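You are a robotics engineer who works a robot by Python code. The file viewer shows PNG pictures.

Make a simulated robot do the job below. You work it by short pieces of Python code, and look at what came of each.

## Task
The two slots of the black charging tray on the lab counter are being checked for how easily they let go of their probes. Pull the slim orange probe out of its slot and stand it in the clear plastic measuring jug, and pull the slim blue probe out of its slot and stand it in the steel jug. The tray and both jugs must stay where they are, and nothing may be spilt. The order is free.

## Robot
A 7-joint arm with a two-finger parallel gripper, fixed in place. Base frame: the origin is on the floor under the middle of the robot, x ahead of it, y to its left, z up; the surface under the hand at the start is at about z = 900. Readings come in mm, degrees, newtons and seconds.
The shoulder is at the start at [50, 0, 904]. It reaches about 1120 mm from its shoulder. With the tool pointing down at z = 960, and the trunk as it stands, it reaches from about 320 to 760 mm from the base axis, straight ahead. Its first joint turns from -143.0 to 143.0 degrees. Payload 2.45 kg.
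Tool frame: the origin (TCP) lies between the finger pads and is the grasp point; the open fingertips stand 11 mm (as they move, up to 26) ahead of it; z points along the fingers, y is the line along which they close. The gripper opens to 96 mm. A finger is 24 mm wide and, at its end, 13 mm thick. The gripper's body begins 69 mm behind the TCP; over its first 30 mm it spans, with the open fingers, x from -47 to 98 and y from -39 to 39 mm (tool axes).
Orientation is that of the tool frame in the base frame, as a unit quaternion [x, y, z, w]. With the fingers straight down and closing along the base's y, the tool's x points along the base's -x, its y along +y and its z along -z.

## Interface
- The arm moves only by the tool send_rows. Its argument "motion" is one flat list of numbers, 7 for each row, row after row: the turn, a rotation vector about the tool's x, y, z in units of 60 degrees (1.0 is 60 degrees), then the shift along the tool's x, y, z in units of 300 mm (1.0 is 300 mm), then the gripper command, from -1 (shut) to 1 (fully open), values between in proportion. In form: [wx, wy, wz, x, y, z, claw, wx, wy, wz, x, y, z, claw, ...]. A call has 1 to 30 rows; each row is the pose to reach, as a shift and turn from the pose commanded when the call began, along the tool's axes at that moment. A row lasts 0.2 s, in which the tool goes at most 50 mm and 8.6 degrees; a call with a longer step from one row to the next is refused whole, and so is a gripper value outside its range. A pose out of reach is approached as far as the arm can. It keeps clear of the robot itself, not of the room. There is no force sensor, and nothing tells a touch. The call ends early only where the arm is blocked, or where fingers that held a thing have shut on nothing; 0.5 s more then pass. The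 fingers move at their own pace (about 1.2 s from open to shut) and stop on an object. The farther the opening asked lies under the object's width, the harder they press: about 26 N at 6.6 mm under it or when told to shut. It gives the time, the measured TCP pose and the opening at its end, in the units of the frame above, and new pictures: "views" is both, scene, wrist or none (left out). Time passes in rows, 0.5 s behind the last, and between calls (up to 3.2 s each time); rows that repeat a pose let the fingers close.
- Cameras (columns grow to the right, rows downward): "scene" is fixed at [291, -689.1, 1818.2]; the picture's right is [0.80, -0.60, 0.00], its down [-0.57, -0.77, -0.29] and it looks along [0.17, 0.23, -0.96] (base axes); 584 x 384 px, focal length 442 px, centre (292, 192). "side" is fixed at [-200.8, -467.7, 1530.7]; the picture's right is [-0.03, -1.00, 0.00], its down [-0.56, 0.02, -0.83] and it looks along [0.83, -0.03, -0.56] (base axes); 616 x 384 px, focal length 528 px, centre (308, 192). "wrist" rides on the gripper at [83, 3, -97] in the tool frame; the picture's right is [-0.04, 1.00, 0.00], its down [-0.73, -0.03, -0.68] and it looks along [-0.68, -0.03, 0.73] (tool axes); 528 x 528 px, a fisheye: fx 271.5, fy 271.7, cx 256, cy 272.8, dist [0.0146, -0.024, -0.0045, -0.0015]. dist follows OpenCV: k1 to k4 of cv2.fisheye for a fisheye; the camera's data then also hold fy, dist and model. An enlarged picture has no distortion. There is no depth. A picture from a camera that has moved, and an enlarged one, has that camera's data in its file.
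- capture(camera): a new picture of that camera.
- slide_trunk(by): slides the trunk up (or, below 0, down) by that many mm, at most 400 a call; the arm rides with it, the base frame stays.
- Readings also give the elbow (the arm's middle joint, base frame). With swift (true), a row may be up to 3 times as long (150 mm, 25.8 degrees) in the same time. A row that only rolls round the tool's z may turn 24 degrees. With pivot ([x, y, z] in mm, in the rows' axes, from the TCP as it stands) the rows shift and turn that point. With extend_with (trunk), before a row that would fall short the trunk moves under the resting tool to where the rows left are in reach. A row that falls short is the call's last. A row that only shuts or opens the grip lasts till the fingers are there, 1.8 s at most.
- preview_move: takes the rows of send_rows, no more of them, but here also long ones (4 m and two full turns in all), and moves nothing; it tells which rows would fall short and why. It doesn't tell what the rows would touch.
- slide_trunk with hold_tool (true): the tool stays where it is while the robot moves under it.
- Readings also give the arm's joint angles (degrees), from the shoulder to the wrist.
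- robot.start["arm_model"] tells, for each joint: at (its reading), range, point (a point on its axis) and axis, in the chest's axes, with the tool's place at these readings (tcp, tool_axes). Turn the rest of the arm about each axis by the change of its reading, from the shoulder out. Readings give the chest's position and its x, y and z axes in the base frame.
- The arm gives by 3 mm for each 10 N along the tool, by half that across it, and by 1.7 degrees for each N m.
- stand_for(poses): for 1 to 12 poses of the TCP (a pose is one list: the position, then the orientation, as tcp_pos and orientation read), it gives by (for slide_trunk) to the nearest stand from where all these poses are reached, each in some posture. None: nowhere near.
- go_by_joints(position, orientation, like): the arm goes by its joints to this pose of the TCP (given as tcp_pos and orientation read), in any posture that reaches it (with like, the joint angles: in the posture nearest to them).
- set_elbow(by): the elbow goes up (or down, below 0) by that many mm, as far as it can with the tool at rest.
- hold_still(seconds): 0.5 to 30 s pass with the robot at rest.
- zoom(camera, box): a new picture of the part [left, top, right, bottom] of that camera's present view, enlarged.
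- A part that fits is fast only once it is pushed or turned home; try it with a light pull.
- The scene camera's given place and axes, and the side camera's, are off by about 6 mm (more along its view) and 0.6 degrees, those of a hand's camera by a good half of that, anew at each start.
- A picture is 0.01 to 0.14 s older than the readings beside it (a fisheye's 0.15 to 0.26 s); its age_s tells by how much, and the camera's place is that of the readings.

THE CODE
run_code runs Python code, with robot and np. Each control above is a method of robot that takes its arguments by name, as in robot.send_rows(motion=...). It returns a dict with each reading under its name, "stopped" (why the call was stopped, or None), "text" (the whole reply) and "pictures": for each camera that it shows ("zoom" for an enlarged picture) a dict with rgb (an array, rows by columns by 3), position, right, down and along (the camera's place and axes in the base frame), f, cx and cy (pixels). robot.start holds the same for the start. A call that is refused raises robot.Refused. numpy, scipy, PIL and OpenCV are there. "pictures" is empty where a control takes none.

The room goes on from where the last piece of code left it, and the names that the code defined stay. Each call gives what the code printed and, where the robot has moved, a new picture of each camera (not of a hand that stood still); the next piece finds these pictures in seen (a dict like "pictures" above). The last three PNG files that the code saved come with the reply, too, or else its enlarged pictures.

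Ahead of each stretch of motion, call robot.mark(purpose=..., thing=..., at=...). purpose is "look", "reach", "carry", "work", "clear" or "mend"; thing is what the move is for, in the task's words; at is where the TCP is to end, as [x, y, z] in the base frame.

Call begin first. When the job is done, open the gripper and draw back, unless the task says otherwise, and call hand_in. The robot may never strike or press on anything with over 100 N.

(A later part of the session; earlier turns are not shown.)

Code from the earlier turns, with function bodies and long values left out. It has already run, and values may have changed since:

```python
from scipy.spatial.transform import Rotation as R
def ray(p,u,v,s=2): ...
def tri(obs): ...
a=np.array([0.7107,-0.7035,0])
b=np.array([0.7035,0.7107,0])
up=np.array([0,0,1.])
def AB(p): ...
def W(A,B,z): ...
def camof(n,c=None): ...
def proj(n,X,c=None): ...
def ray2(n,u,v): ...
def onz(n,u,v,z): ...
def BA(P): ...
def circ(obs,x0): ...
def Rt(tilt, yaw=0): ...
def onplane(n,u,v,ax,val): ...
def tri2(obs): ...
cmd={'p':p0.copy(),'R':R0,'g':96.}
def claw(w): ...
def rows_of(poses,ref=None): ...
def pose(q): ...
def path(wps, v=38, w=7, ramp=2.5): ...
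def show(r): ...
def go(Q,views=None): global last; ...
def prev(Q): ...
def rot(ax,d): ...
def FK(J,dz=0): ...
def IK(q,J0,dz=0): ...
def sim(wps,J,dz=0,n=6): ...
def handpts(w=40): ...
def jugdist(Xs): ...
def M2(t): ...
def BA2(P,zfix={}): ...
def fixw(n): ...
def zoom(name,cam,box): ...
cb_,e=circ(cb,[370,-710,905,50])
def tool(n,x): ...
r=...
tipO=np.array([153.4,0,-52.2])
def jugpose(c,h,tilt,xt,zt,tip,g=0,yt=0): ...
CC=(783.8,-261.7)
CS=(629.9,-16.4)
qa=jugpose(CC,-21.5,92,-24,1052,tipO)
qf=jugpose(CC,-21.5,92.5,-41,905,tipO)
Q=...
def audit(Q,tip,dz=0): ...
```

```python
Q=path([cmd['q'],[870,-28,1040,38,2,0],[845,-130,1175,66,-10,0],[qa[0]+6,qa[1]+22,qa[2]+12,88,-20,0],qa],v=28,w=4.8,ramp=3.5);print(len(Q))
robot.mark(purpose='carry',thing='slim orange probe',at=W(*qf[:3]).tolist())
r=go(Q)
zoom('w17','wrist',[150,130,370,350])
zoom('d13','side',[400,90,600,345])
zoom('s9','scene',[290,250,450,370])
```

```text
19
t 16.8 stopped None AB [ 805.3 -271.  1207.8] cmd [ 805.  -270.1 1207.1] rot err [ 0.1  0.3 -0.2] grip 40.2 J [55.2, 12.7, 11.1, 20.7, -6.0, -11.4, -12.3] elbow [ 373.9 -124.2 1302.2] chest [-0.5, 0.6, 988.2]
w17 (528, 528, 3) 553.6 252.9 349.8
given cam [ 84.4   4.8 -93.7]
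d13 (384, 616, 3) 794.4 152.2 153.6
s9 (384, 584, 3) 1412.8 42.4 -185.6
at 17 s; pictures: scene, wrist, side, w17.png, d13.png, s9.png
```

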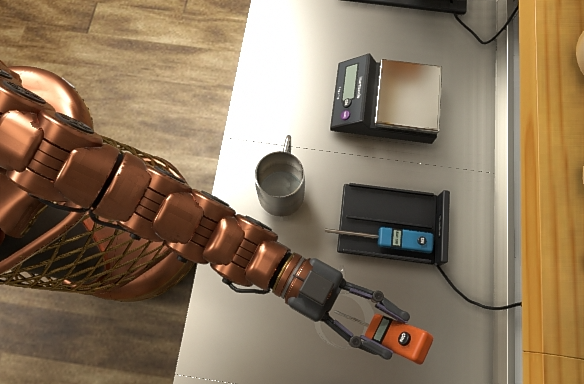

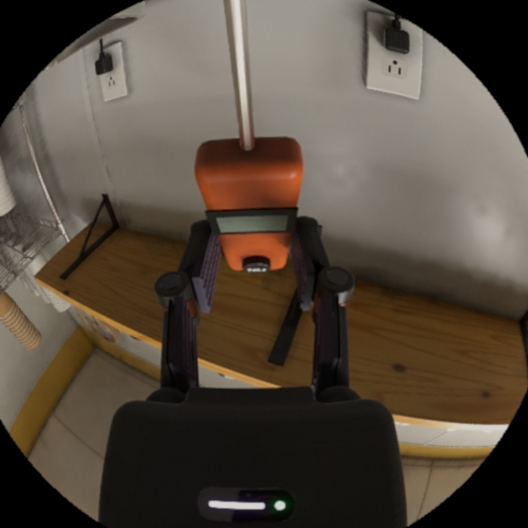

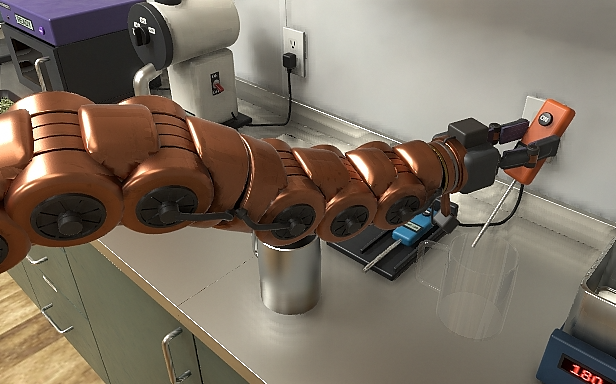

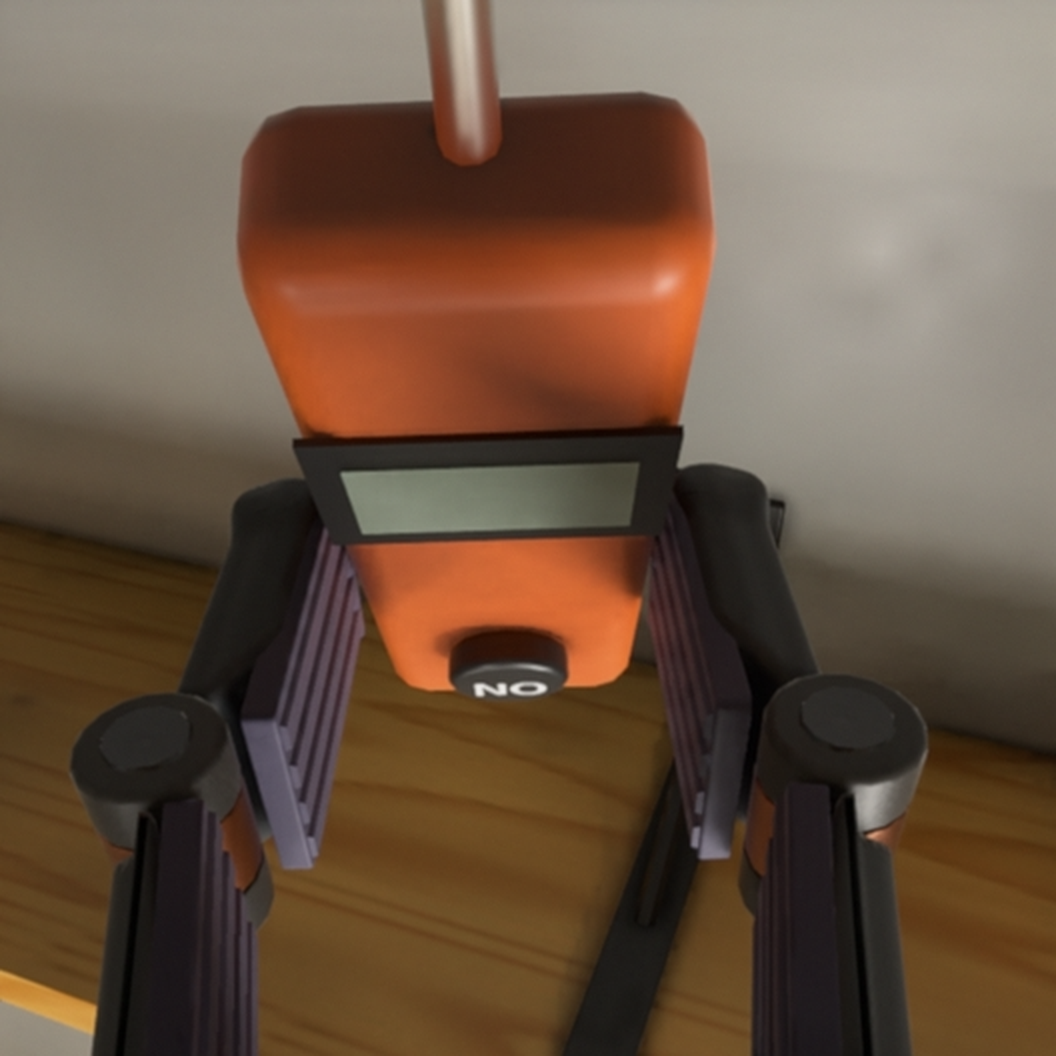

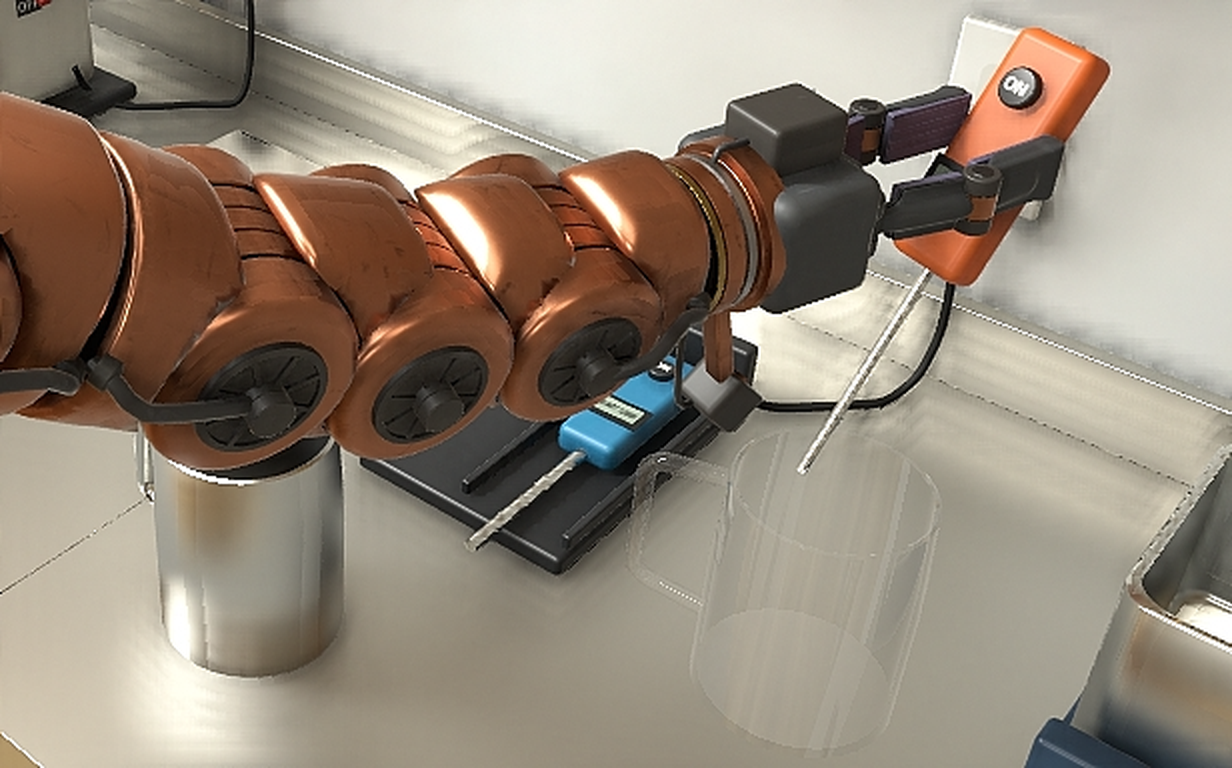

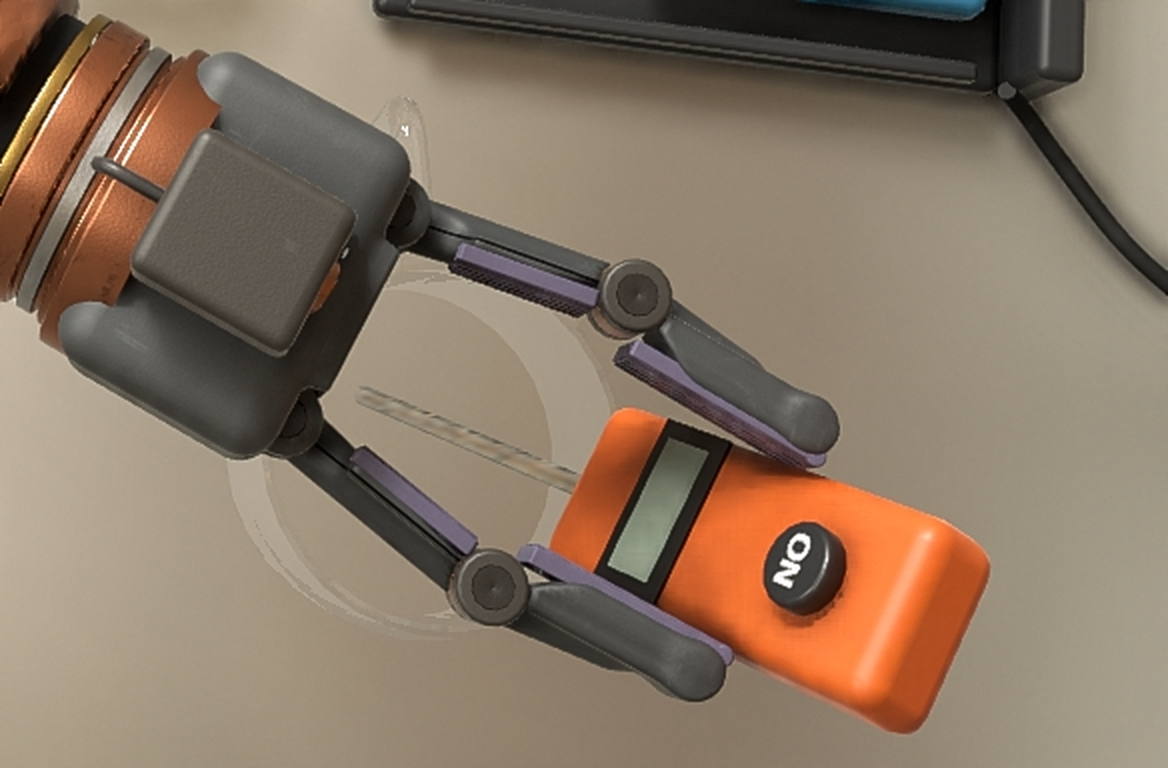

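```python
x,e=tri2([('d13',803,470),('s9',360,394)]);print('tip',AB(x),e,'expected',AB(cmd['p']+cmd['R'].apply(tipO)))
x2,e=tri2([('d13',1017,85),('s9',792,560)]);print('ON',AB(x2),e,cmd['R'].inv().apply(x2-cmd['p']))
x3,e=tri2([('d13',981,171),('s9',490,587)]);print('kn',AB(x3),e,cmd['R'].inv().apply(x3-cmd['p']))
x3,e=tri2([('d13',866,105),('s9',637,294)]);print('kn',AB(x3),e,cmd['R'].inv().apply(x3-cmd['p']))
print(AB(FK(last['joint angles'])[0]))
Q=path([cmd['q'],qf],v=22,ramp=3);audit(Q,tipO);prev(Q)
```

```text
tip [ 758.7 -253.8 1052.9] [0.7, 0.7] expected [ 761.5 -252.9 1052. ]
ON [ 830.1 -280.9 1233.4] [0.0, 0.0] [-25.3  -0.9  28.2]
kn [ 773.3 -293.7 1220.4] [0.4, 0.4] [-14.  -33.6 -20.4]
kn [ 798.3 -232.3 1219.4] [0.4, 0.4] [-13.   32.6 -19.7]
[ 805.2 -271.5 1210.4]
[ 804.6 -269.9 1203.6   92.   -21.5] tip [ 761.1 -252.8 1048.5] cam [ 716.  -231.8 1100.2] wrist [ 607.9 -192.4 1196.2] [ 55.2  12.8  11.2  21.   -6.6 -11.8 -11.9] 0.0
[ 803.4 -269.4 1193.2   92.   -21.5] tip [ 760.  -252.3 1038. ] cam [ 714.9 -231.3 1089.7] wrist [ 606.7 -191.9 1185.6] [ 55.4  12.9  11.3  21.3  -7.1 -12.4 -11.8] 0.0
[ 801.4 -268.6 1175.7   92.1  -21.5] tip [ 758.1 -251.6 1020.5] cam [ 712.9 -230.6 1072.1] wrist [ 604.6 -191.1 1167.9] [ 55.6  13.2  11.5  21.9  -7.7 -13.4 -11.6] 0.0
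[ 798.9 -267.7 1154.8   92.2  -21.5] tip [ 755.8 -250.7  999.5] cam [ 710.6 -229.6 1051. ] wrist [ 602.2 -190.2 1146.7] [ 55.9  13.6  11.7  22.5  -8.5 -14.6 -11.3] 0.0
[ 796.5 -266.7 1133.8   92.2  -21.5] tip [ 753.6 -249.8  978.5] cam [ 708.3 -228.7 1030. ] wrist [ 599.8 -189.2 1125.5] [ 56.2  14.   11.9  23.   -9.2 -15.8 -11. ] 0.0
[ 794.1 -265.7 1112.9   92.3  -21.5] tip [ 751.3 -248.9  957.5] cam [ 706.  -227.8 1008.9] wrist [ 597.3 -188.3 1104.3] [ 56.5  14.5  12.   23.5  -9.9 -16.9 -10.7] 0.0
[ 791.6 -264.8 1091.9   92.4  -21.5] tip [ 749.1 -248.   936.5] cam [ 703.6 -226.9  987.9] wrist [ 594.9 -187.3 1083.1] [ 56.7  15.   12.1  23.9 -10.5 -18.  -10.4] 0.0
[ 789.6 -264.  1074.5   92.5  -21.5] tip [ 747.2 -247.3  919. ] cam [ 701.7 -226.1  970.3] wrist [ 592.9 -186.5 1065.4] [ 56.9  15.5  12.1  24.2 -11.  -18.8 -10.1] 0.0
[ 788.4 -263.5 1064.    92.5  -21.5] tip [ 746.  -246.8  908.5] cam [ 700.6 -225.7  959.8] wrist [ 591.7 -186.  1054.8] [ 57.   15.8  12.2  24.4 -11.2 -19.4 -10. ] 0.0
[ 788.  -263.3 1060.5   92.5  -21.5] tip [ 745.7 -246.7  905. ] cam [ 700.2 -225.5  956.3] wrist [ 591.3 -185.9 1051.3] [ 57.   15.9  12.2  24.5 -11.3 -19.5  -9.9] 0.0
every row is in reach
at 17 s; pictures: scene, wrist, side
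```

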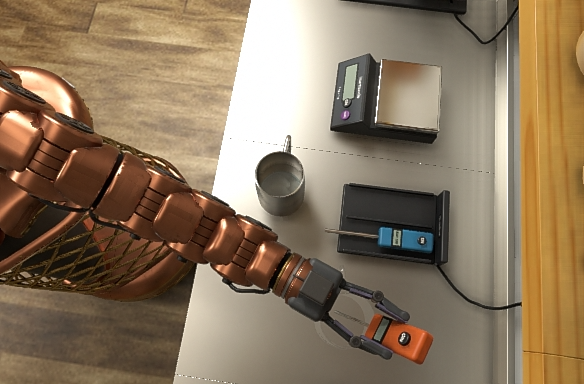

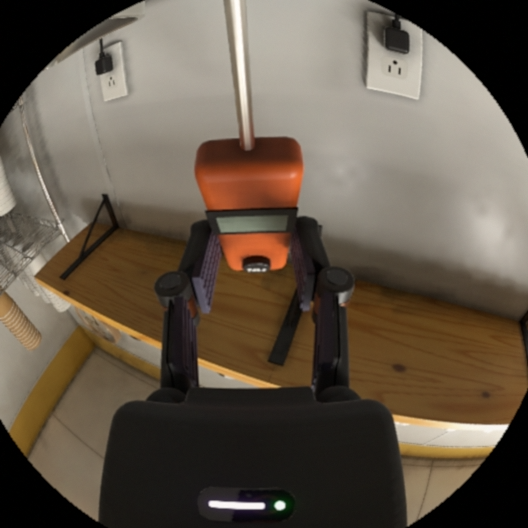

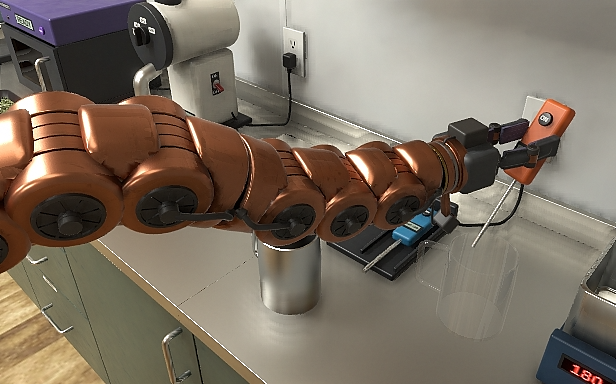

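```python
qf=jugpose(CC,-21.5,93,-40,905.5,tipO,yt=1)
Q=path([cmd['q'],qf],v=22,ramp=3.5)
r=go(Q)
zoom('d14','side',[420,180,570,345])
zoom('s10','scene',[300,275,420,360])
zoom('w18','wrist',[100,60,420,380])
```

```text
t 19.5 stopped None AB [ 788.3 -262.3 1061.6] cmd [ 788.  -262.3 1061.4] rot err [ 0.1  0.4 -0.1] grip 40.2 J [56.6, 15.9, 12.5, 24.5, -11.3, -19.5, -10.5] elbow [ 397.1 -140.9 1220. ] chest [-0.5, 0.6, 988.2]
d14 (384, 616, 3) 1227.7 -100.8 27.9
s10 (384, 584, 3) 1994.5 -15.2 -375.0
w18 (528, 528, 3) 284.8 253.8 372.9
given cam [ 84.6   3.  -94.7]
at 19 s; pictures: scene, wrist, side, d14.png, s10.png, w18.png
```

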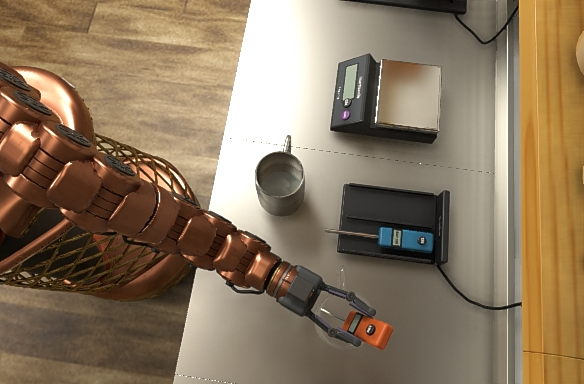

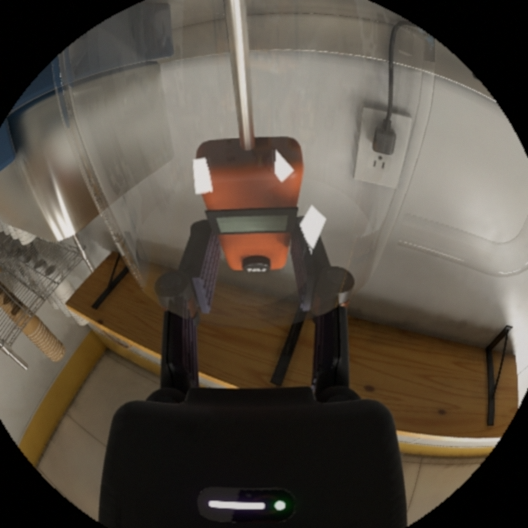

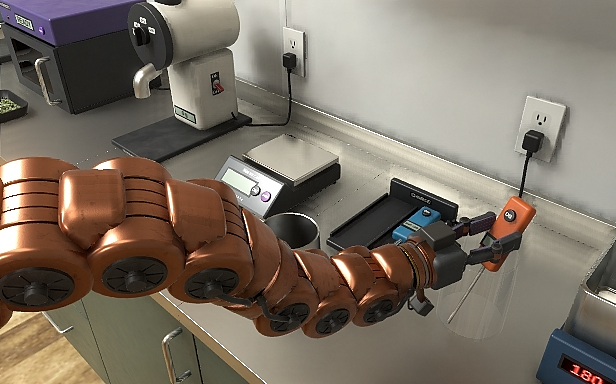

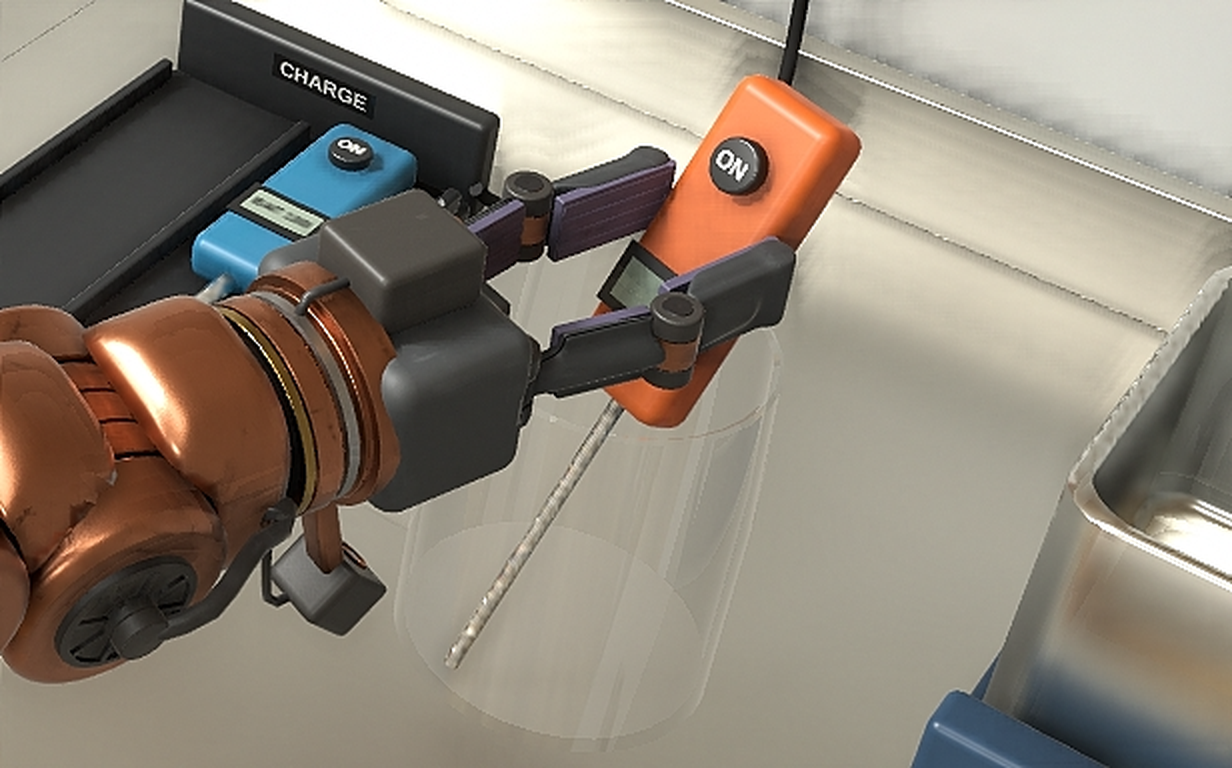

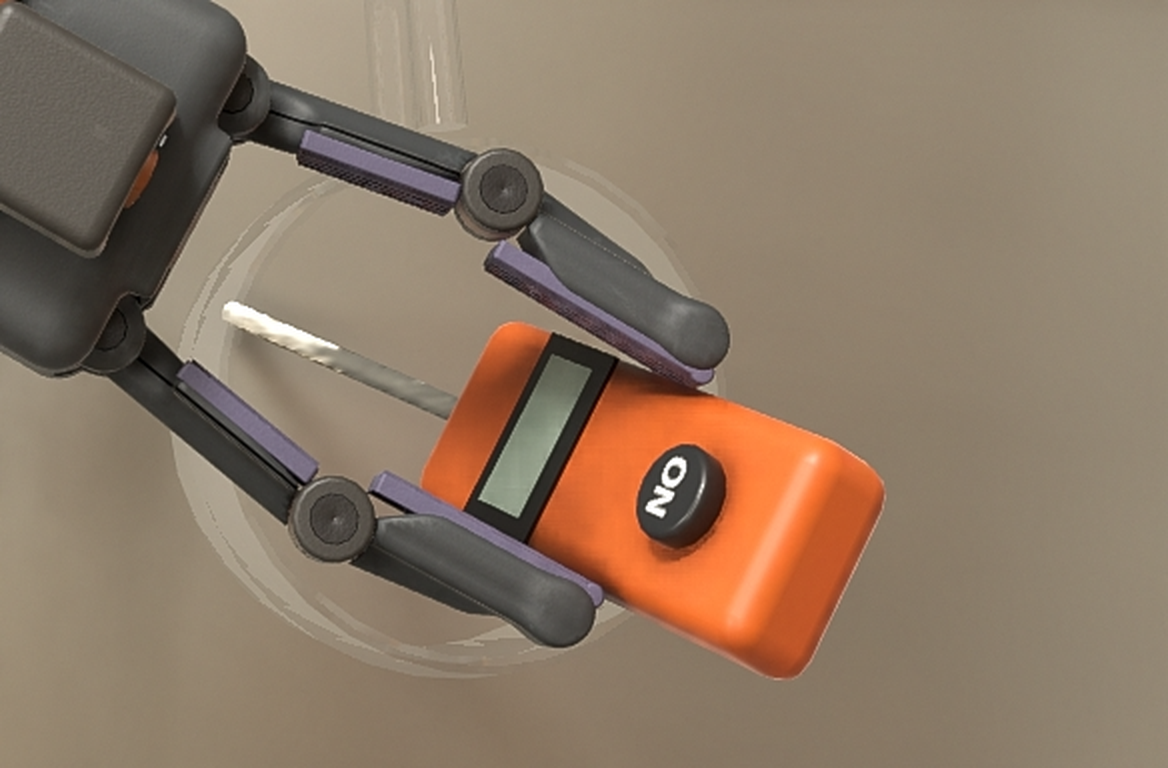

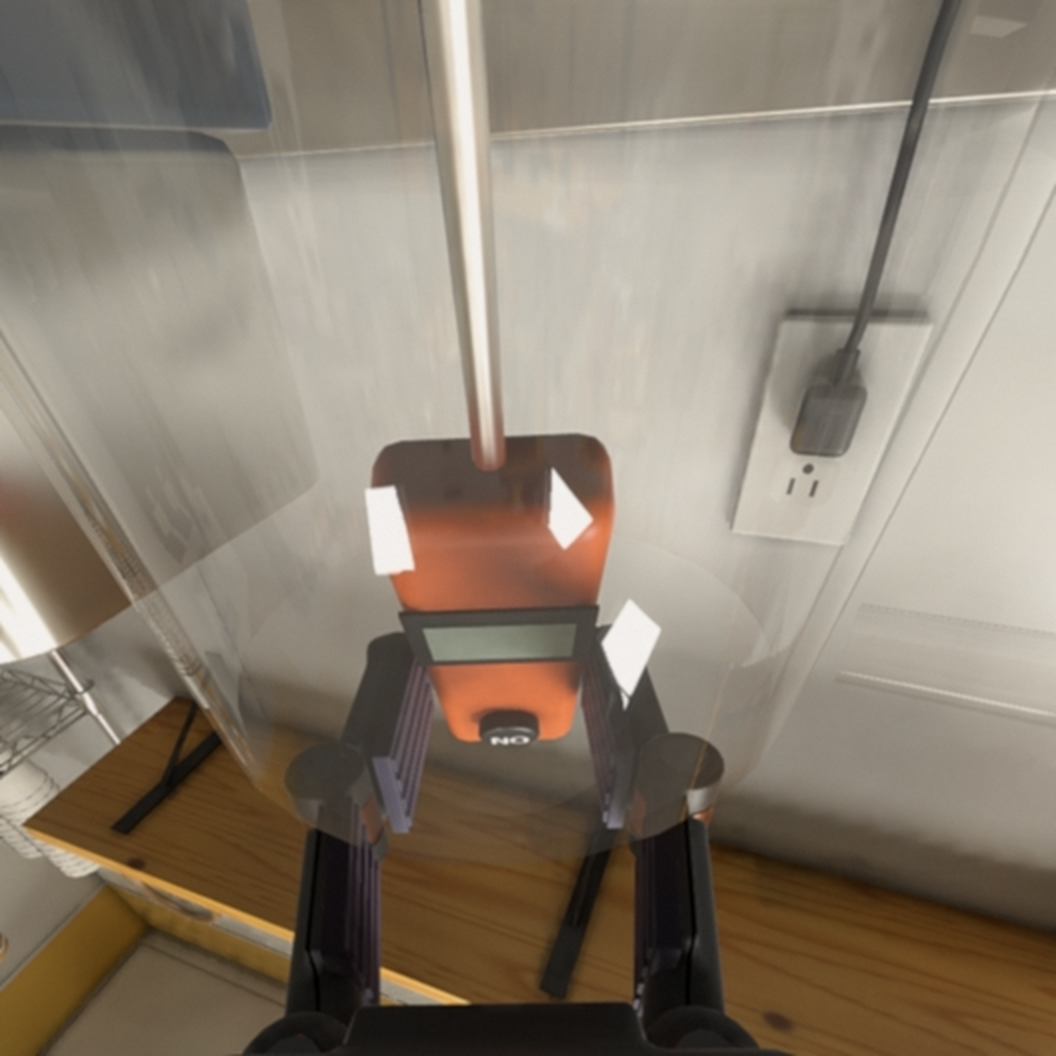

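```python
x,e=tri2([('d14',452,664),('s10',226,311)]);print('tip',AB(x),e)
print('floor',AB(cb_[:3]),cb_[3],np.hypot(*(x-cb_[:3])[:2]))
print('floor edge now',[round(np.hypot(*(onz('d14',u,v,cb_[2])-cb_[:3])[:2]),1) for u,v in [(520,520),(590,738),(700,650),(412,600)]])
h=np.radians(-21.5);hv=np.array([np.cos(h),np.sin(h)])
qo=qf.copy();qo[5]=56
qb1=qo+np.r_[-hv*32,22,-2,0,0]
Q=path([qo,qb1,[762,-215,1128,74,-15,50],[830,-112,1085,46,-3,44.5],[882,-87,985,33.5,0.4,44.5],[888,-87,967,33,0.4,44.5]],v=36,w=6.5,ramp=2.5);print(len(Q));audit(Q,np.array([0,0,25]));prev(Q)
```

```text
tip [ 742.3 -247.4  905.8] [0.8, 0.8]
floor [ 784.7 -262.3  901.4] 48.843014205724444 44.962024861003634
floor edge now [np.float64(49.7), np.float64(48.8), np.float64(48.4), np.float64(46.4)]
15
[ 782.  -260.6 1064.9   92.9  -21.5] tip [ 805.3 -269.7 1066.1] cam [ 694.8 -223.   960. ] wrist [ 585.4 -183.1 1054.4] [ 57.1  15.5  12.5  25.  -11.6 -19.9 -10.7] 0.0
[ 764.4 -255.2 1075.5   92.   -21.5] tip [ 787.7 -264.3 1076.4] cam [ 675.8 -217.   972.1] wrist [ 567.7 -177.7 1068.1] [ 58.3  14.2  12.4  26.3 -11.1 -20.  -12.2] 0.0
[ 758.7 -240.3 1101.6   87.   -20.4] tip [ 782.1 -249.  1100.3] cam [ 661.3 -200.8 1006.9] wrist [ 560.6 -166.6 1112.6] [ 58.   12.2  11.7  26.4  -7.8 -16.6 -13.9] 0.0
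[ 759.9 -229.6 1118.6   81.1  -18. ] tip [ 783.4 -237.3 1114.8] cam [ 652.1 -191.5 1035.3] wrist [ 561.1 -165.  1151.4] [ 57.7  11.   11.2  25.5  -7.2 -12.1 -13.8] 0.0
[ 761.6 -217.9 1127.6   75.2  -15.5] tip [ 784.9 -224.4 1121.2] cam [ 644.6 -182.4 1056.5] wrist [ 564.4 -163.3 1181.7] [ 56.8  10.3  11.   24.3  -7.5  -7.9 -13.5] 0.0
[ 766.4 -200.5 1126.5   69.3  -13. ] tip [ 789.2 -205.8 1117.6] cam [ 641.5 -168.6 1068.3] wrist [ 573.6 -155.9 1201.3] [ 55.3  10.3  10.7  23.   -7.3  -4.1 -13. ] 0.0
[ 777.5 -178.4 1121.1   63.5  -10.4] tip [ 799.5 -182.4 1109.9] cam [ 646.1 -151.2 1076.3] wrist [ 591.3 -144.2 1215.7] [ 52.8  10.8  10.5  21.2  -7.1  -0.2 -12.7] 0.0
[ 792.8 -154.3 1112.5   57.6   -7.7] tip [ 813.7 -157.1 1099.1] cam [ 656.4 -132.8 1081.6] wrist [ 615.7 -130.3 1225.8] [ 49.5  11.8  10.5  18.8  -6.4   3.7 -13.1] 0.0
[ 810.9 -130.6 1100.6   51.8   -5.2] tip [ 830.5 -132.4 1085.1] cam [ 671.3 -115.  1083.9] wrist [ 645.4 -115.7 1231.5] [ 46.4  13.4  10.3  15.9  -4.7   7.9 -14.1] 0.0
[ 830.8 -111.4 1084.2   45.8   -2.9] tip [ 848.7 -112.3 1066.8] cam [ 689.7 -101.2 1082.3] wrist [ 679.4 -103.7 1231.8] [ 44.2  15.7   9.7  12.3  -2.3  12.4 -15.2] 0.0
[ 849.3  -99.3 1057.1   40.4   -1.3] tip [ 865.6  -99.6 1038. ] cam [ 708.5  -93.1 1068.3] wrist [ 712.2  -96.2 1218.1] [ 43.2  18.5   9.    8.7   0.2  16.3 -15.9] 0.0
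[ 864.7  -91.4 1026.1   36.6   -0.2] tip [ 879.6  -91.4 1006. ] cam [ 724.8  -87.9 1046.8] wrist [ 738.6  -90.9 1196. ] [ 43.1  21.3   8.3   5.4   2.3  19.3 -16.1] 0.0
[878.5 -87.2 993.7  33.9   0.4] tip [892.5 -87.2 973. ] cam [ 739.7  -85.1 1020.9] wrist [ 760.4  -88.  1169.3] [ 43.6  24.1   7.6   2.2   4.2  21.8 -15.7] 0.0
[885.9 -87.  973.8  33.1   0.4] tip [899.6 -86.9 952.8] cam [ 747.5  -85.  1002.8] wrist [ 770.2  -87.8 1151. ] [ 44.   25.7   7.2   0.5   5.2  22.7 -15.3] 0.0
[888.  -87.  967.   33.    0.4] tip [901.6 -86.9 946. ] cam [749.7 -85.  996.4] wrist [ 772.8  -87.8 1144.5] [ 44.2  26.2   7.1   0.1   5.5  22.9 -15.2] 0.0
every row is in reach
at 19 s; pictures: scene, wrist, side
```

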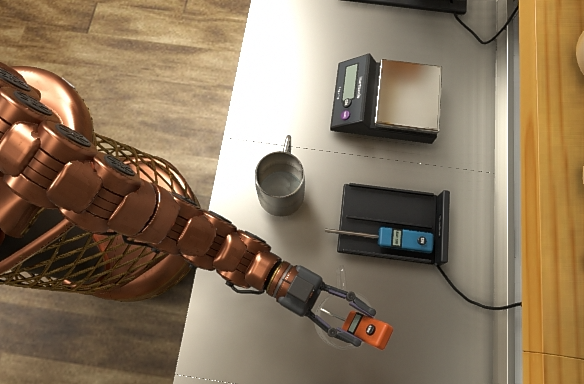

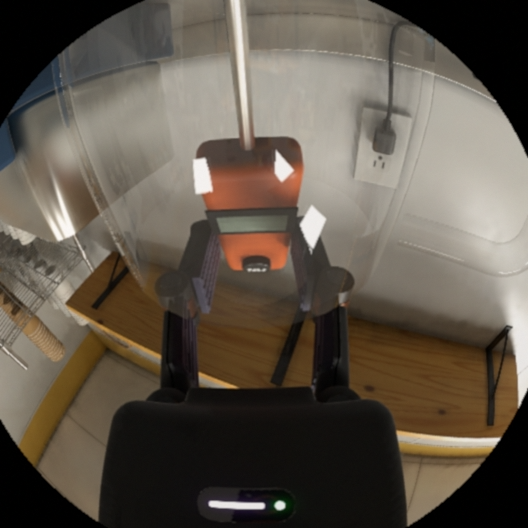

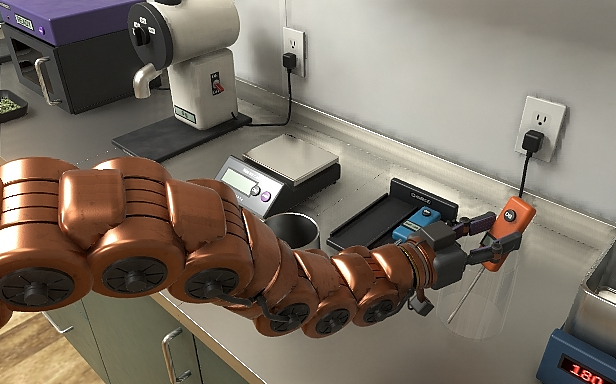

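```python
qf2=qf+np.r_[hv*2,-2.5,-0.3,0,0]
r=go(np.array([qf2]))
qo=qf2.copy();qo[5]=54
robot.mark(purpose='clear',thing='slim orange probe',at=W(*(qo[:3]+np.r_[-hv*30,26])).tolist())
r=go(np.array([qo]))
zoom('d15','side',[420,180,570,345])
zoom('s11','scene',[300,275,420,360])
```

```text
t 20.2 stopped None AB [ 789.8 -264.7 1060.3] cmd [ 789.9 -263.  1058.9] rot err [ 0.2  0.4 -0.1] grip 40.2 J [56.5, 16.0, 12.5, 24.3, -11.3, -19.4, -10.4] elbow [ 400.3 -142.3 1219.8] chest [-0.5, 0.8, 988.3]
t 20.9 stopped None AB [ 790.  -263.9 1057.8] cmd [ 789.9 -263.  1058.9] rot err [ 0.2  0.4 -0.1] grip 53.9 J [56.5, 16.0, 12.5, 24.3, -11.3, -19.4, -10.3] elbow [ 396.  -142.9 1215.7] chest [-0.5, 0.7, 988.2]
d15 (384, 616, 3) 1227.7 -100.8 27.9
s11 (384, 584, 3) 1994.5 -15.2 -375.0
at 21 s; pictures: scene, wrist, side, d15.png, s11.png
```

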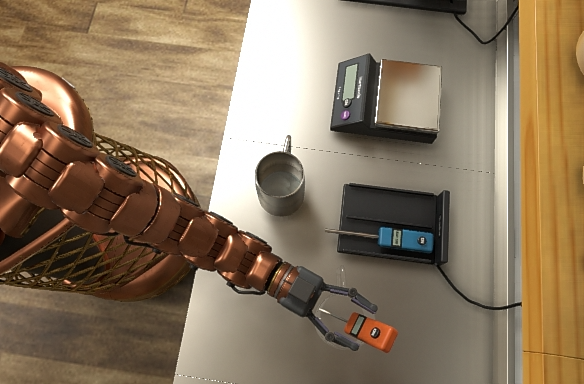

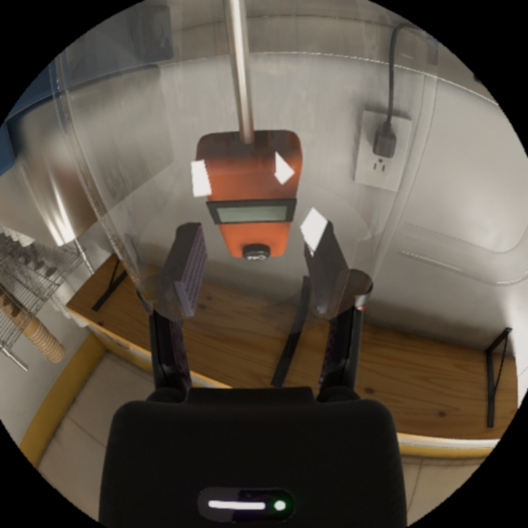

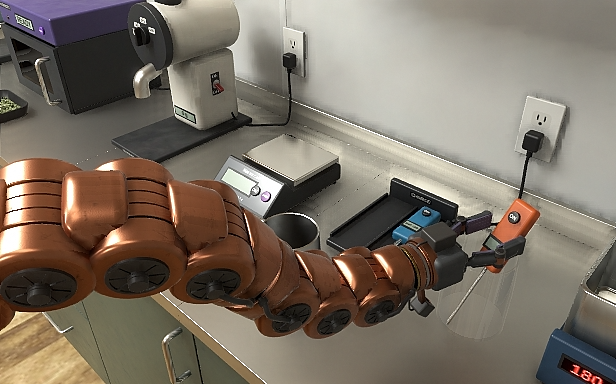

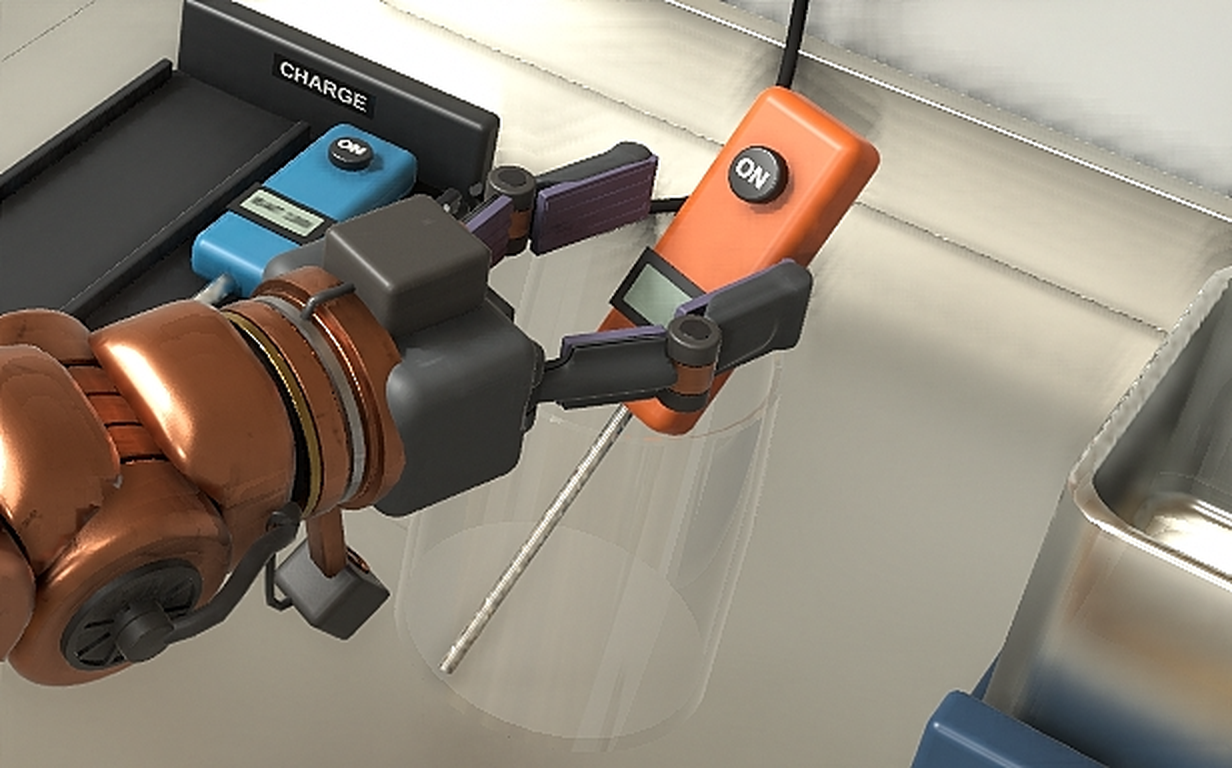

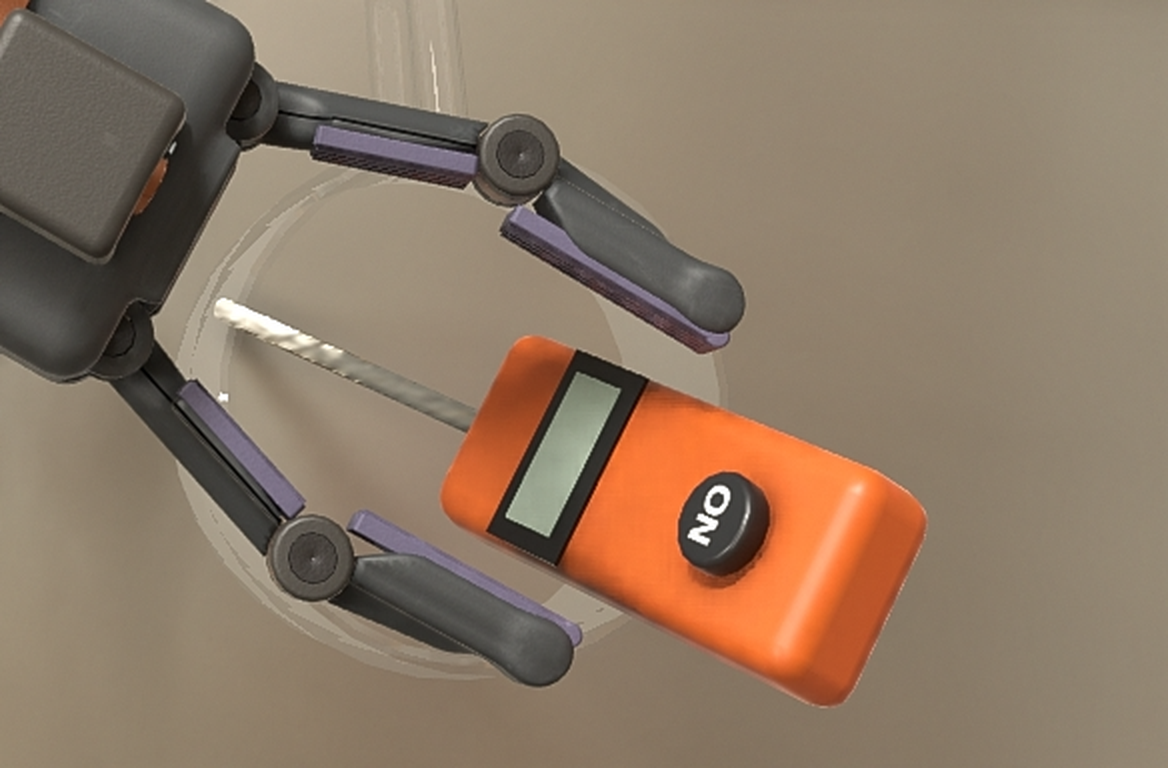

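```python
from scipy.spatial import cKDTree
def cyl(c,r0,r1,z0,z1):
    th=np.linspace(0,2*np.pi,90);return np.array([W(c[0]+r*np.cos(t),c[1]+r*np.sin(t),z) for z,r in zip(np.linspace(z0,z1,35),np.interp(np.linspace(0,1,35),[0,.7,1],[r0,r0,r1])) for t in th])
def box(lo,hi,s=5): return np.stack(np.meshgrid(*[np.linspace(l,h_,max(2,int((h_-l)/s)+1)) for l,h_ in zip(lo,hi)]),-1).reshape(-1,3)
def WB(P_): return P_@np.stack([a,b,up])
print('handles',AB(tri2([('s4',560,83),('d3',345,138)])[0]),AB(tri2([('s3',655,55),('d4',388,107)])[0]))
tp,_=tri2([('d15',445,669),('s11',217,307)]);on,_=tri2([('d15',752,173),('s11',710,514)]);print(AB(tp),AB(on))
d=on-tp;lean=np.degrees(np.arctan2(np.hypot(*d[:2]),d[2]))+np.degrees(np.arctan2(18.7,196));print('lean',lean)
Rp=Rt(90-lean,-21.5)
obst={'clear':np.vstack([cyl(CC,52,49,900,1031),WB(box([775,-215,925],[795,-160,1022]))]),'steel':np.vstack([cyl(CS,52,48,900,1030),WB(box([625,30,925],[645,80,1022]))]),
 'orange':tp+Rp.apply(box([-221,-21,-19],[-110,21,12]))}
trees={k:cKDTree(v) for k,v in obst.items()}
def hand(w):
    return {'fing':np.vstack([box([-13,s*w/2 if s>0 else -w/2-22,-72],[13,w/2+22 if s>0 else -w/2,25]) for s in (1,-1)]),'palm':box([-47,-45,-125],[30,45,-70]),'cam':np.vstack([box([75,-13,-127],[107,19,-90]),box([30,-5,-130],[80,12,-105])]),'wrist':box([-42,-45,-260],[42,45,-120],8)}
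def clear(Q,names=None):
    Q=np.array(Q);out={}
    for i in range(len(Q)-1):
        for f in (0,.33,.66,1):
            q=Q[i]*(1-f)+Q[i+1]*f;p,Rr,g_=pose(q)
            for hn,H in hand(max(g_,40)).items():
                Hw=p+Rr.apply(H)
                for k in names or trees:
                    dd=trees[k].query(Hw,distance_upper_bound=80)[0].min()
                    if dd<out.get((hn,k),(80,))[0]: out[hn,k]=(round(float(dd),1),i+f)
    print(out)
qb1=qo+np.r_[-hv*24,34,-1,0,0]
QB=path([qo,qb1,[768,-225,1145,78,-17,52],[830,-115,1095,47,-3,48],[878,-87.3,990,34.5,0.4,44.5],[885,-87.2,968,33.5,0.4,44.5]],v=36,w=6.5,ramp=3)
QB[:,5]=np.where(np.arange(len(QB))<6,54,44.5)
print(len(QB));clear(np.vstack([qo,QB]));audit(QB,np.array([0,0,25]));prev(QB)
```

```text
handles [ 766.9 -177.6 1011.6] [ 634.8   71.3 1007.8]
[ 740.2 -246.5  904.3] [ 820.8 -277.1 1080.7]
lean 31.50959505270425
16
{('fing', 'clear'): (12.9, 0), ('fing', 'orange'): (3.2, 0), ('palm', 'clear'): (13.0, 0), ('palm', 'orange'): (60.2, 0), ('cam', 'clear'): (26.9, 0), ('wrist', 'clear'): (35.5, 16), ('wrist', 'steel'): (75.0, 0), ('cam', 'steel'): (52.1, 13.33)}
[ 786.1 -262.2 1063.4   92.7  -21.5] tip [ 809.3 -271.3 1064.5] cam [ 698.6 -224.5  958.8] wrist [ 589.4 -184.7 1053.5] [ 56.8  15.8  12.5  24.6 -11.6 -19.6 -10.4] 0.0
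[ 774.9 -259.1 1076.7   92.4  -21.5] tip [ 798.1 -268.3 1077.8] cam [ 686.9 -221.2  972.6] wrist [ 578.2 -181.6 1067.9] [ 57.6  14.7  12.4  25.4 -11.2 -19.6 -11.5] 0.0
[ 767.5 -250.6 1103.1   90.7  -21.3] tip [ 790.8 -259.7 1103.4] cam [ 676.6 -211.9 1001.9] wrist [ 570.4 -173.8 1100.5] [ 57.6  13.1  12.1  25.9  -9.1 -18.  -13.1] 0.0
[ 767.7 -239.  1131.1   84.8  -19.4] tip [ 791.2 -247.2 1128.8] cam [ 666.3 -200.  1040.5] wrist [ 569.  -168.9 1150.2] [ 57.3  11.5  11.3  25.1  -6.7 -13.4 -13.8] 0.0
[ 768.  -227.  1144.7   78.8  -17.3] tip [ 791.4 -234.2 1139.8] cam [ 656.6 -189.2 1066. ] wrist [ 569.8 -165.3 1185.8] [ 57.   10.5  10.4  24.1  -5.4  -9.1 -13.7] 0.0
[ 770.9 -209.7 1143.3   72.9  -14.9] tip [ 794.  -215.8 1136. ] cam [ 650.9 -174.7 1077.2] wrist [ 575.5 -157.7 1205.7] [ 56.   10.3   9.8  23.   -4.8  -5.4 -13.3] 0.0
[ 779.2 -189.  1138.    67.1  -12.2] tip [ 801.7 -193.8 1128.3] cam [ 651.7 -158.4 1084.9] wrist [ 588.7 -147.8 1220.5] [ 54.1  10.6   9.6  21.5  -4.8  -1.7 -13. ] 0.0
[ 791.1 -166.6 1129.7   61.3   -9.4] tip [ 812.7 -170.2 1117.7] cam [ 657.6 -141.5 1090. ] wrist [ 607.9 -136.4 1231.3] [ 51.3  11.3   9.8  19.5  -4.7   2.1 -13.5] 0.0
[ 805.6 -144.  1118.4   55.6   -6.6] tip [ 826.1 -146.3 1104.3] cam [ 667.8 -125.1 1092.5] wrist [ 632.2 -124.  1238.1] [ 48.4  12.6   9.9  17.1  -3.7   6.  -14.6] 0.0
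[ 822.1 -122.9 1103.5   49.7   -4. ] tip [ 841.1 -124.3 1087.4] cam [ 681.7 -110.2 1091.9] wrist [ 661.  -111.7 1240.3] [ 46.1  14.4   9.5  14.1  -2.   10.1 -15.6] 0.0
[ 839.6 -107.  1080.6   43.9   -2. ] tip [ 856.9 -107.6 1062.6] cam [ 698.4  -99.1 1083.3] wrist [ 692.9 -101.9 1233.1] [ 44.7  16.8   8.8  10.8  -0.1  14.2 -16. ] 0.0
[ 854.3  -96.5 1050.2   39.7   -0.7] tip [ 870.3  -96.7 1031. ] cam [ 713.5  -91.8 1063.2] wrist [ 719.1  -94.8 1212.9] [ 44.1  19.2   8.2   8.1   1.6  16.9 -16.3] 0.0
[ 867.5  -89.7 1018.    36.6    0.1] tip [882.4 -89.7 998. ] cam [ 727.6  -87.  1038.8] wrist [ 741.4  -90.  1188. ] [ 43.9  21.5   7.7   5.5   3.1  19.  -16.3] 0.0
[877.8 -87.3 990.5  34.5   0.4] tip [892.  -87.2 969.9] cam [ 738.7  -85.3 1016.2] wrist [ 757.9  -88.1 1164.8] [ 44.1  23.6   7.3   3.3   4.2  20.7 -15.9] 0.0
[883.3 -87.2 973.7  33.7   0.4] tip [897.2 -87.1 952.9] cam [ 744.6  -85.2 1001.4] wrist [ 765.9  -88.  1149.7] [ 44.3  24.8   7.1   2.    4.9  21.4 -15.6] 0.0
[885.  -87.2 968.   33.5   0.4] tip [898.8 -87.1 947.2] cam [746.4 -85.2 996.2] wrist [ 768.2  -88.  1144.5] [ 44.4  25.2   7.1   1.7   5.1  21.6 -15.6] 0.0
every row is in reach
at 21 s; pictures: scene, wrist, side
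```

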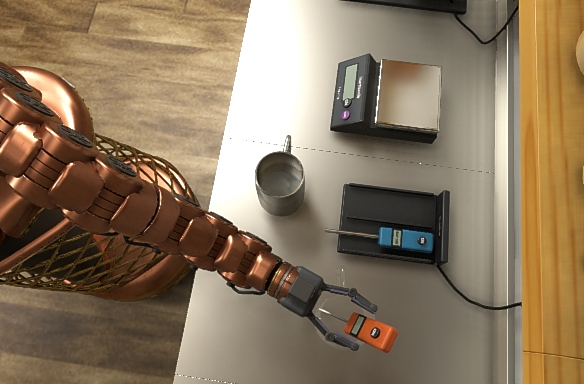

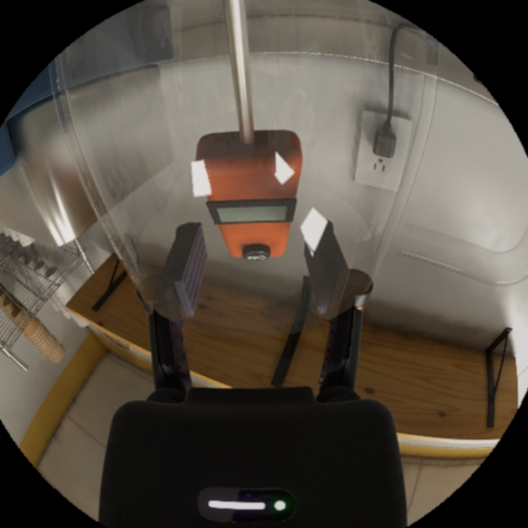

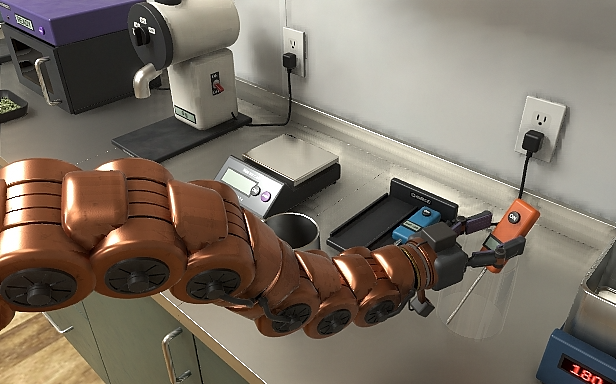

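```python
qb1=qo+np.r_[-hv*28,28,-1,0,0]
r=go(path([qo,qb1],v=24,ramp=1.2))
QB=path([qb1,[768,-225,1140,78,-17,52],[830,-115,1095,47,-3,48],[878,-87.3,990,34.5,0.4,44.5],[885,-87.2,968,33.5,0.4,44.5]],v=38,w=7,ramp=3)
QB[:,5]=np.where(np.arange(len(QB))<5,54,44.5)
robot.mark(purpose='reach',thing='slim blue probe',at=W(890,-87.2,950.5).tolist())
r=go(QB)
zoom('w19','wrist',[150,130,370,350])
zoom('d16','side',[360,175,470,275])
```

```text
t 22.0 stopped None AB [ 763.9 -254.2 1087.4] cmd [ 763.8 -252.7 1086.9] rot err [-0.1  0.1  0. ] grip 53.9 J [58.3, 13.7, 12.4, 26.3, -10.9, -19.4, -12.7] elbow [ 372.1 -144.  1250.3] chest [-0.5, 0.6, 988.2]
t 25.3 stopped None AB [883.7 -87.6 966.5] cmd [885.  -87.2 968. ] rot err [ 0.1 -0.1 -0.1] grip 43.9 J [42.4, 25.3, 8.4, 1.5, 4.8, 21.7, -16.3] elbow [ 522.2  -37.  1183.5] chest [-0.5, 0.7, 988.2]
w19 (528, 528, 3) 553.6 252.9 349.8
given cam [ 79.9   3.  -96.5]
d16 (384, 616, 3) 2025.7 -102.9 65.3
at 25 s; pictures: scene, wrist, side, w19.png, d16.png
```

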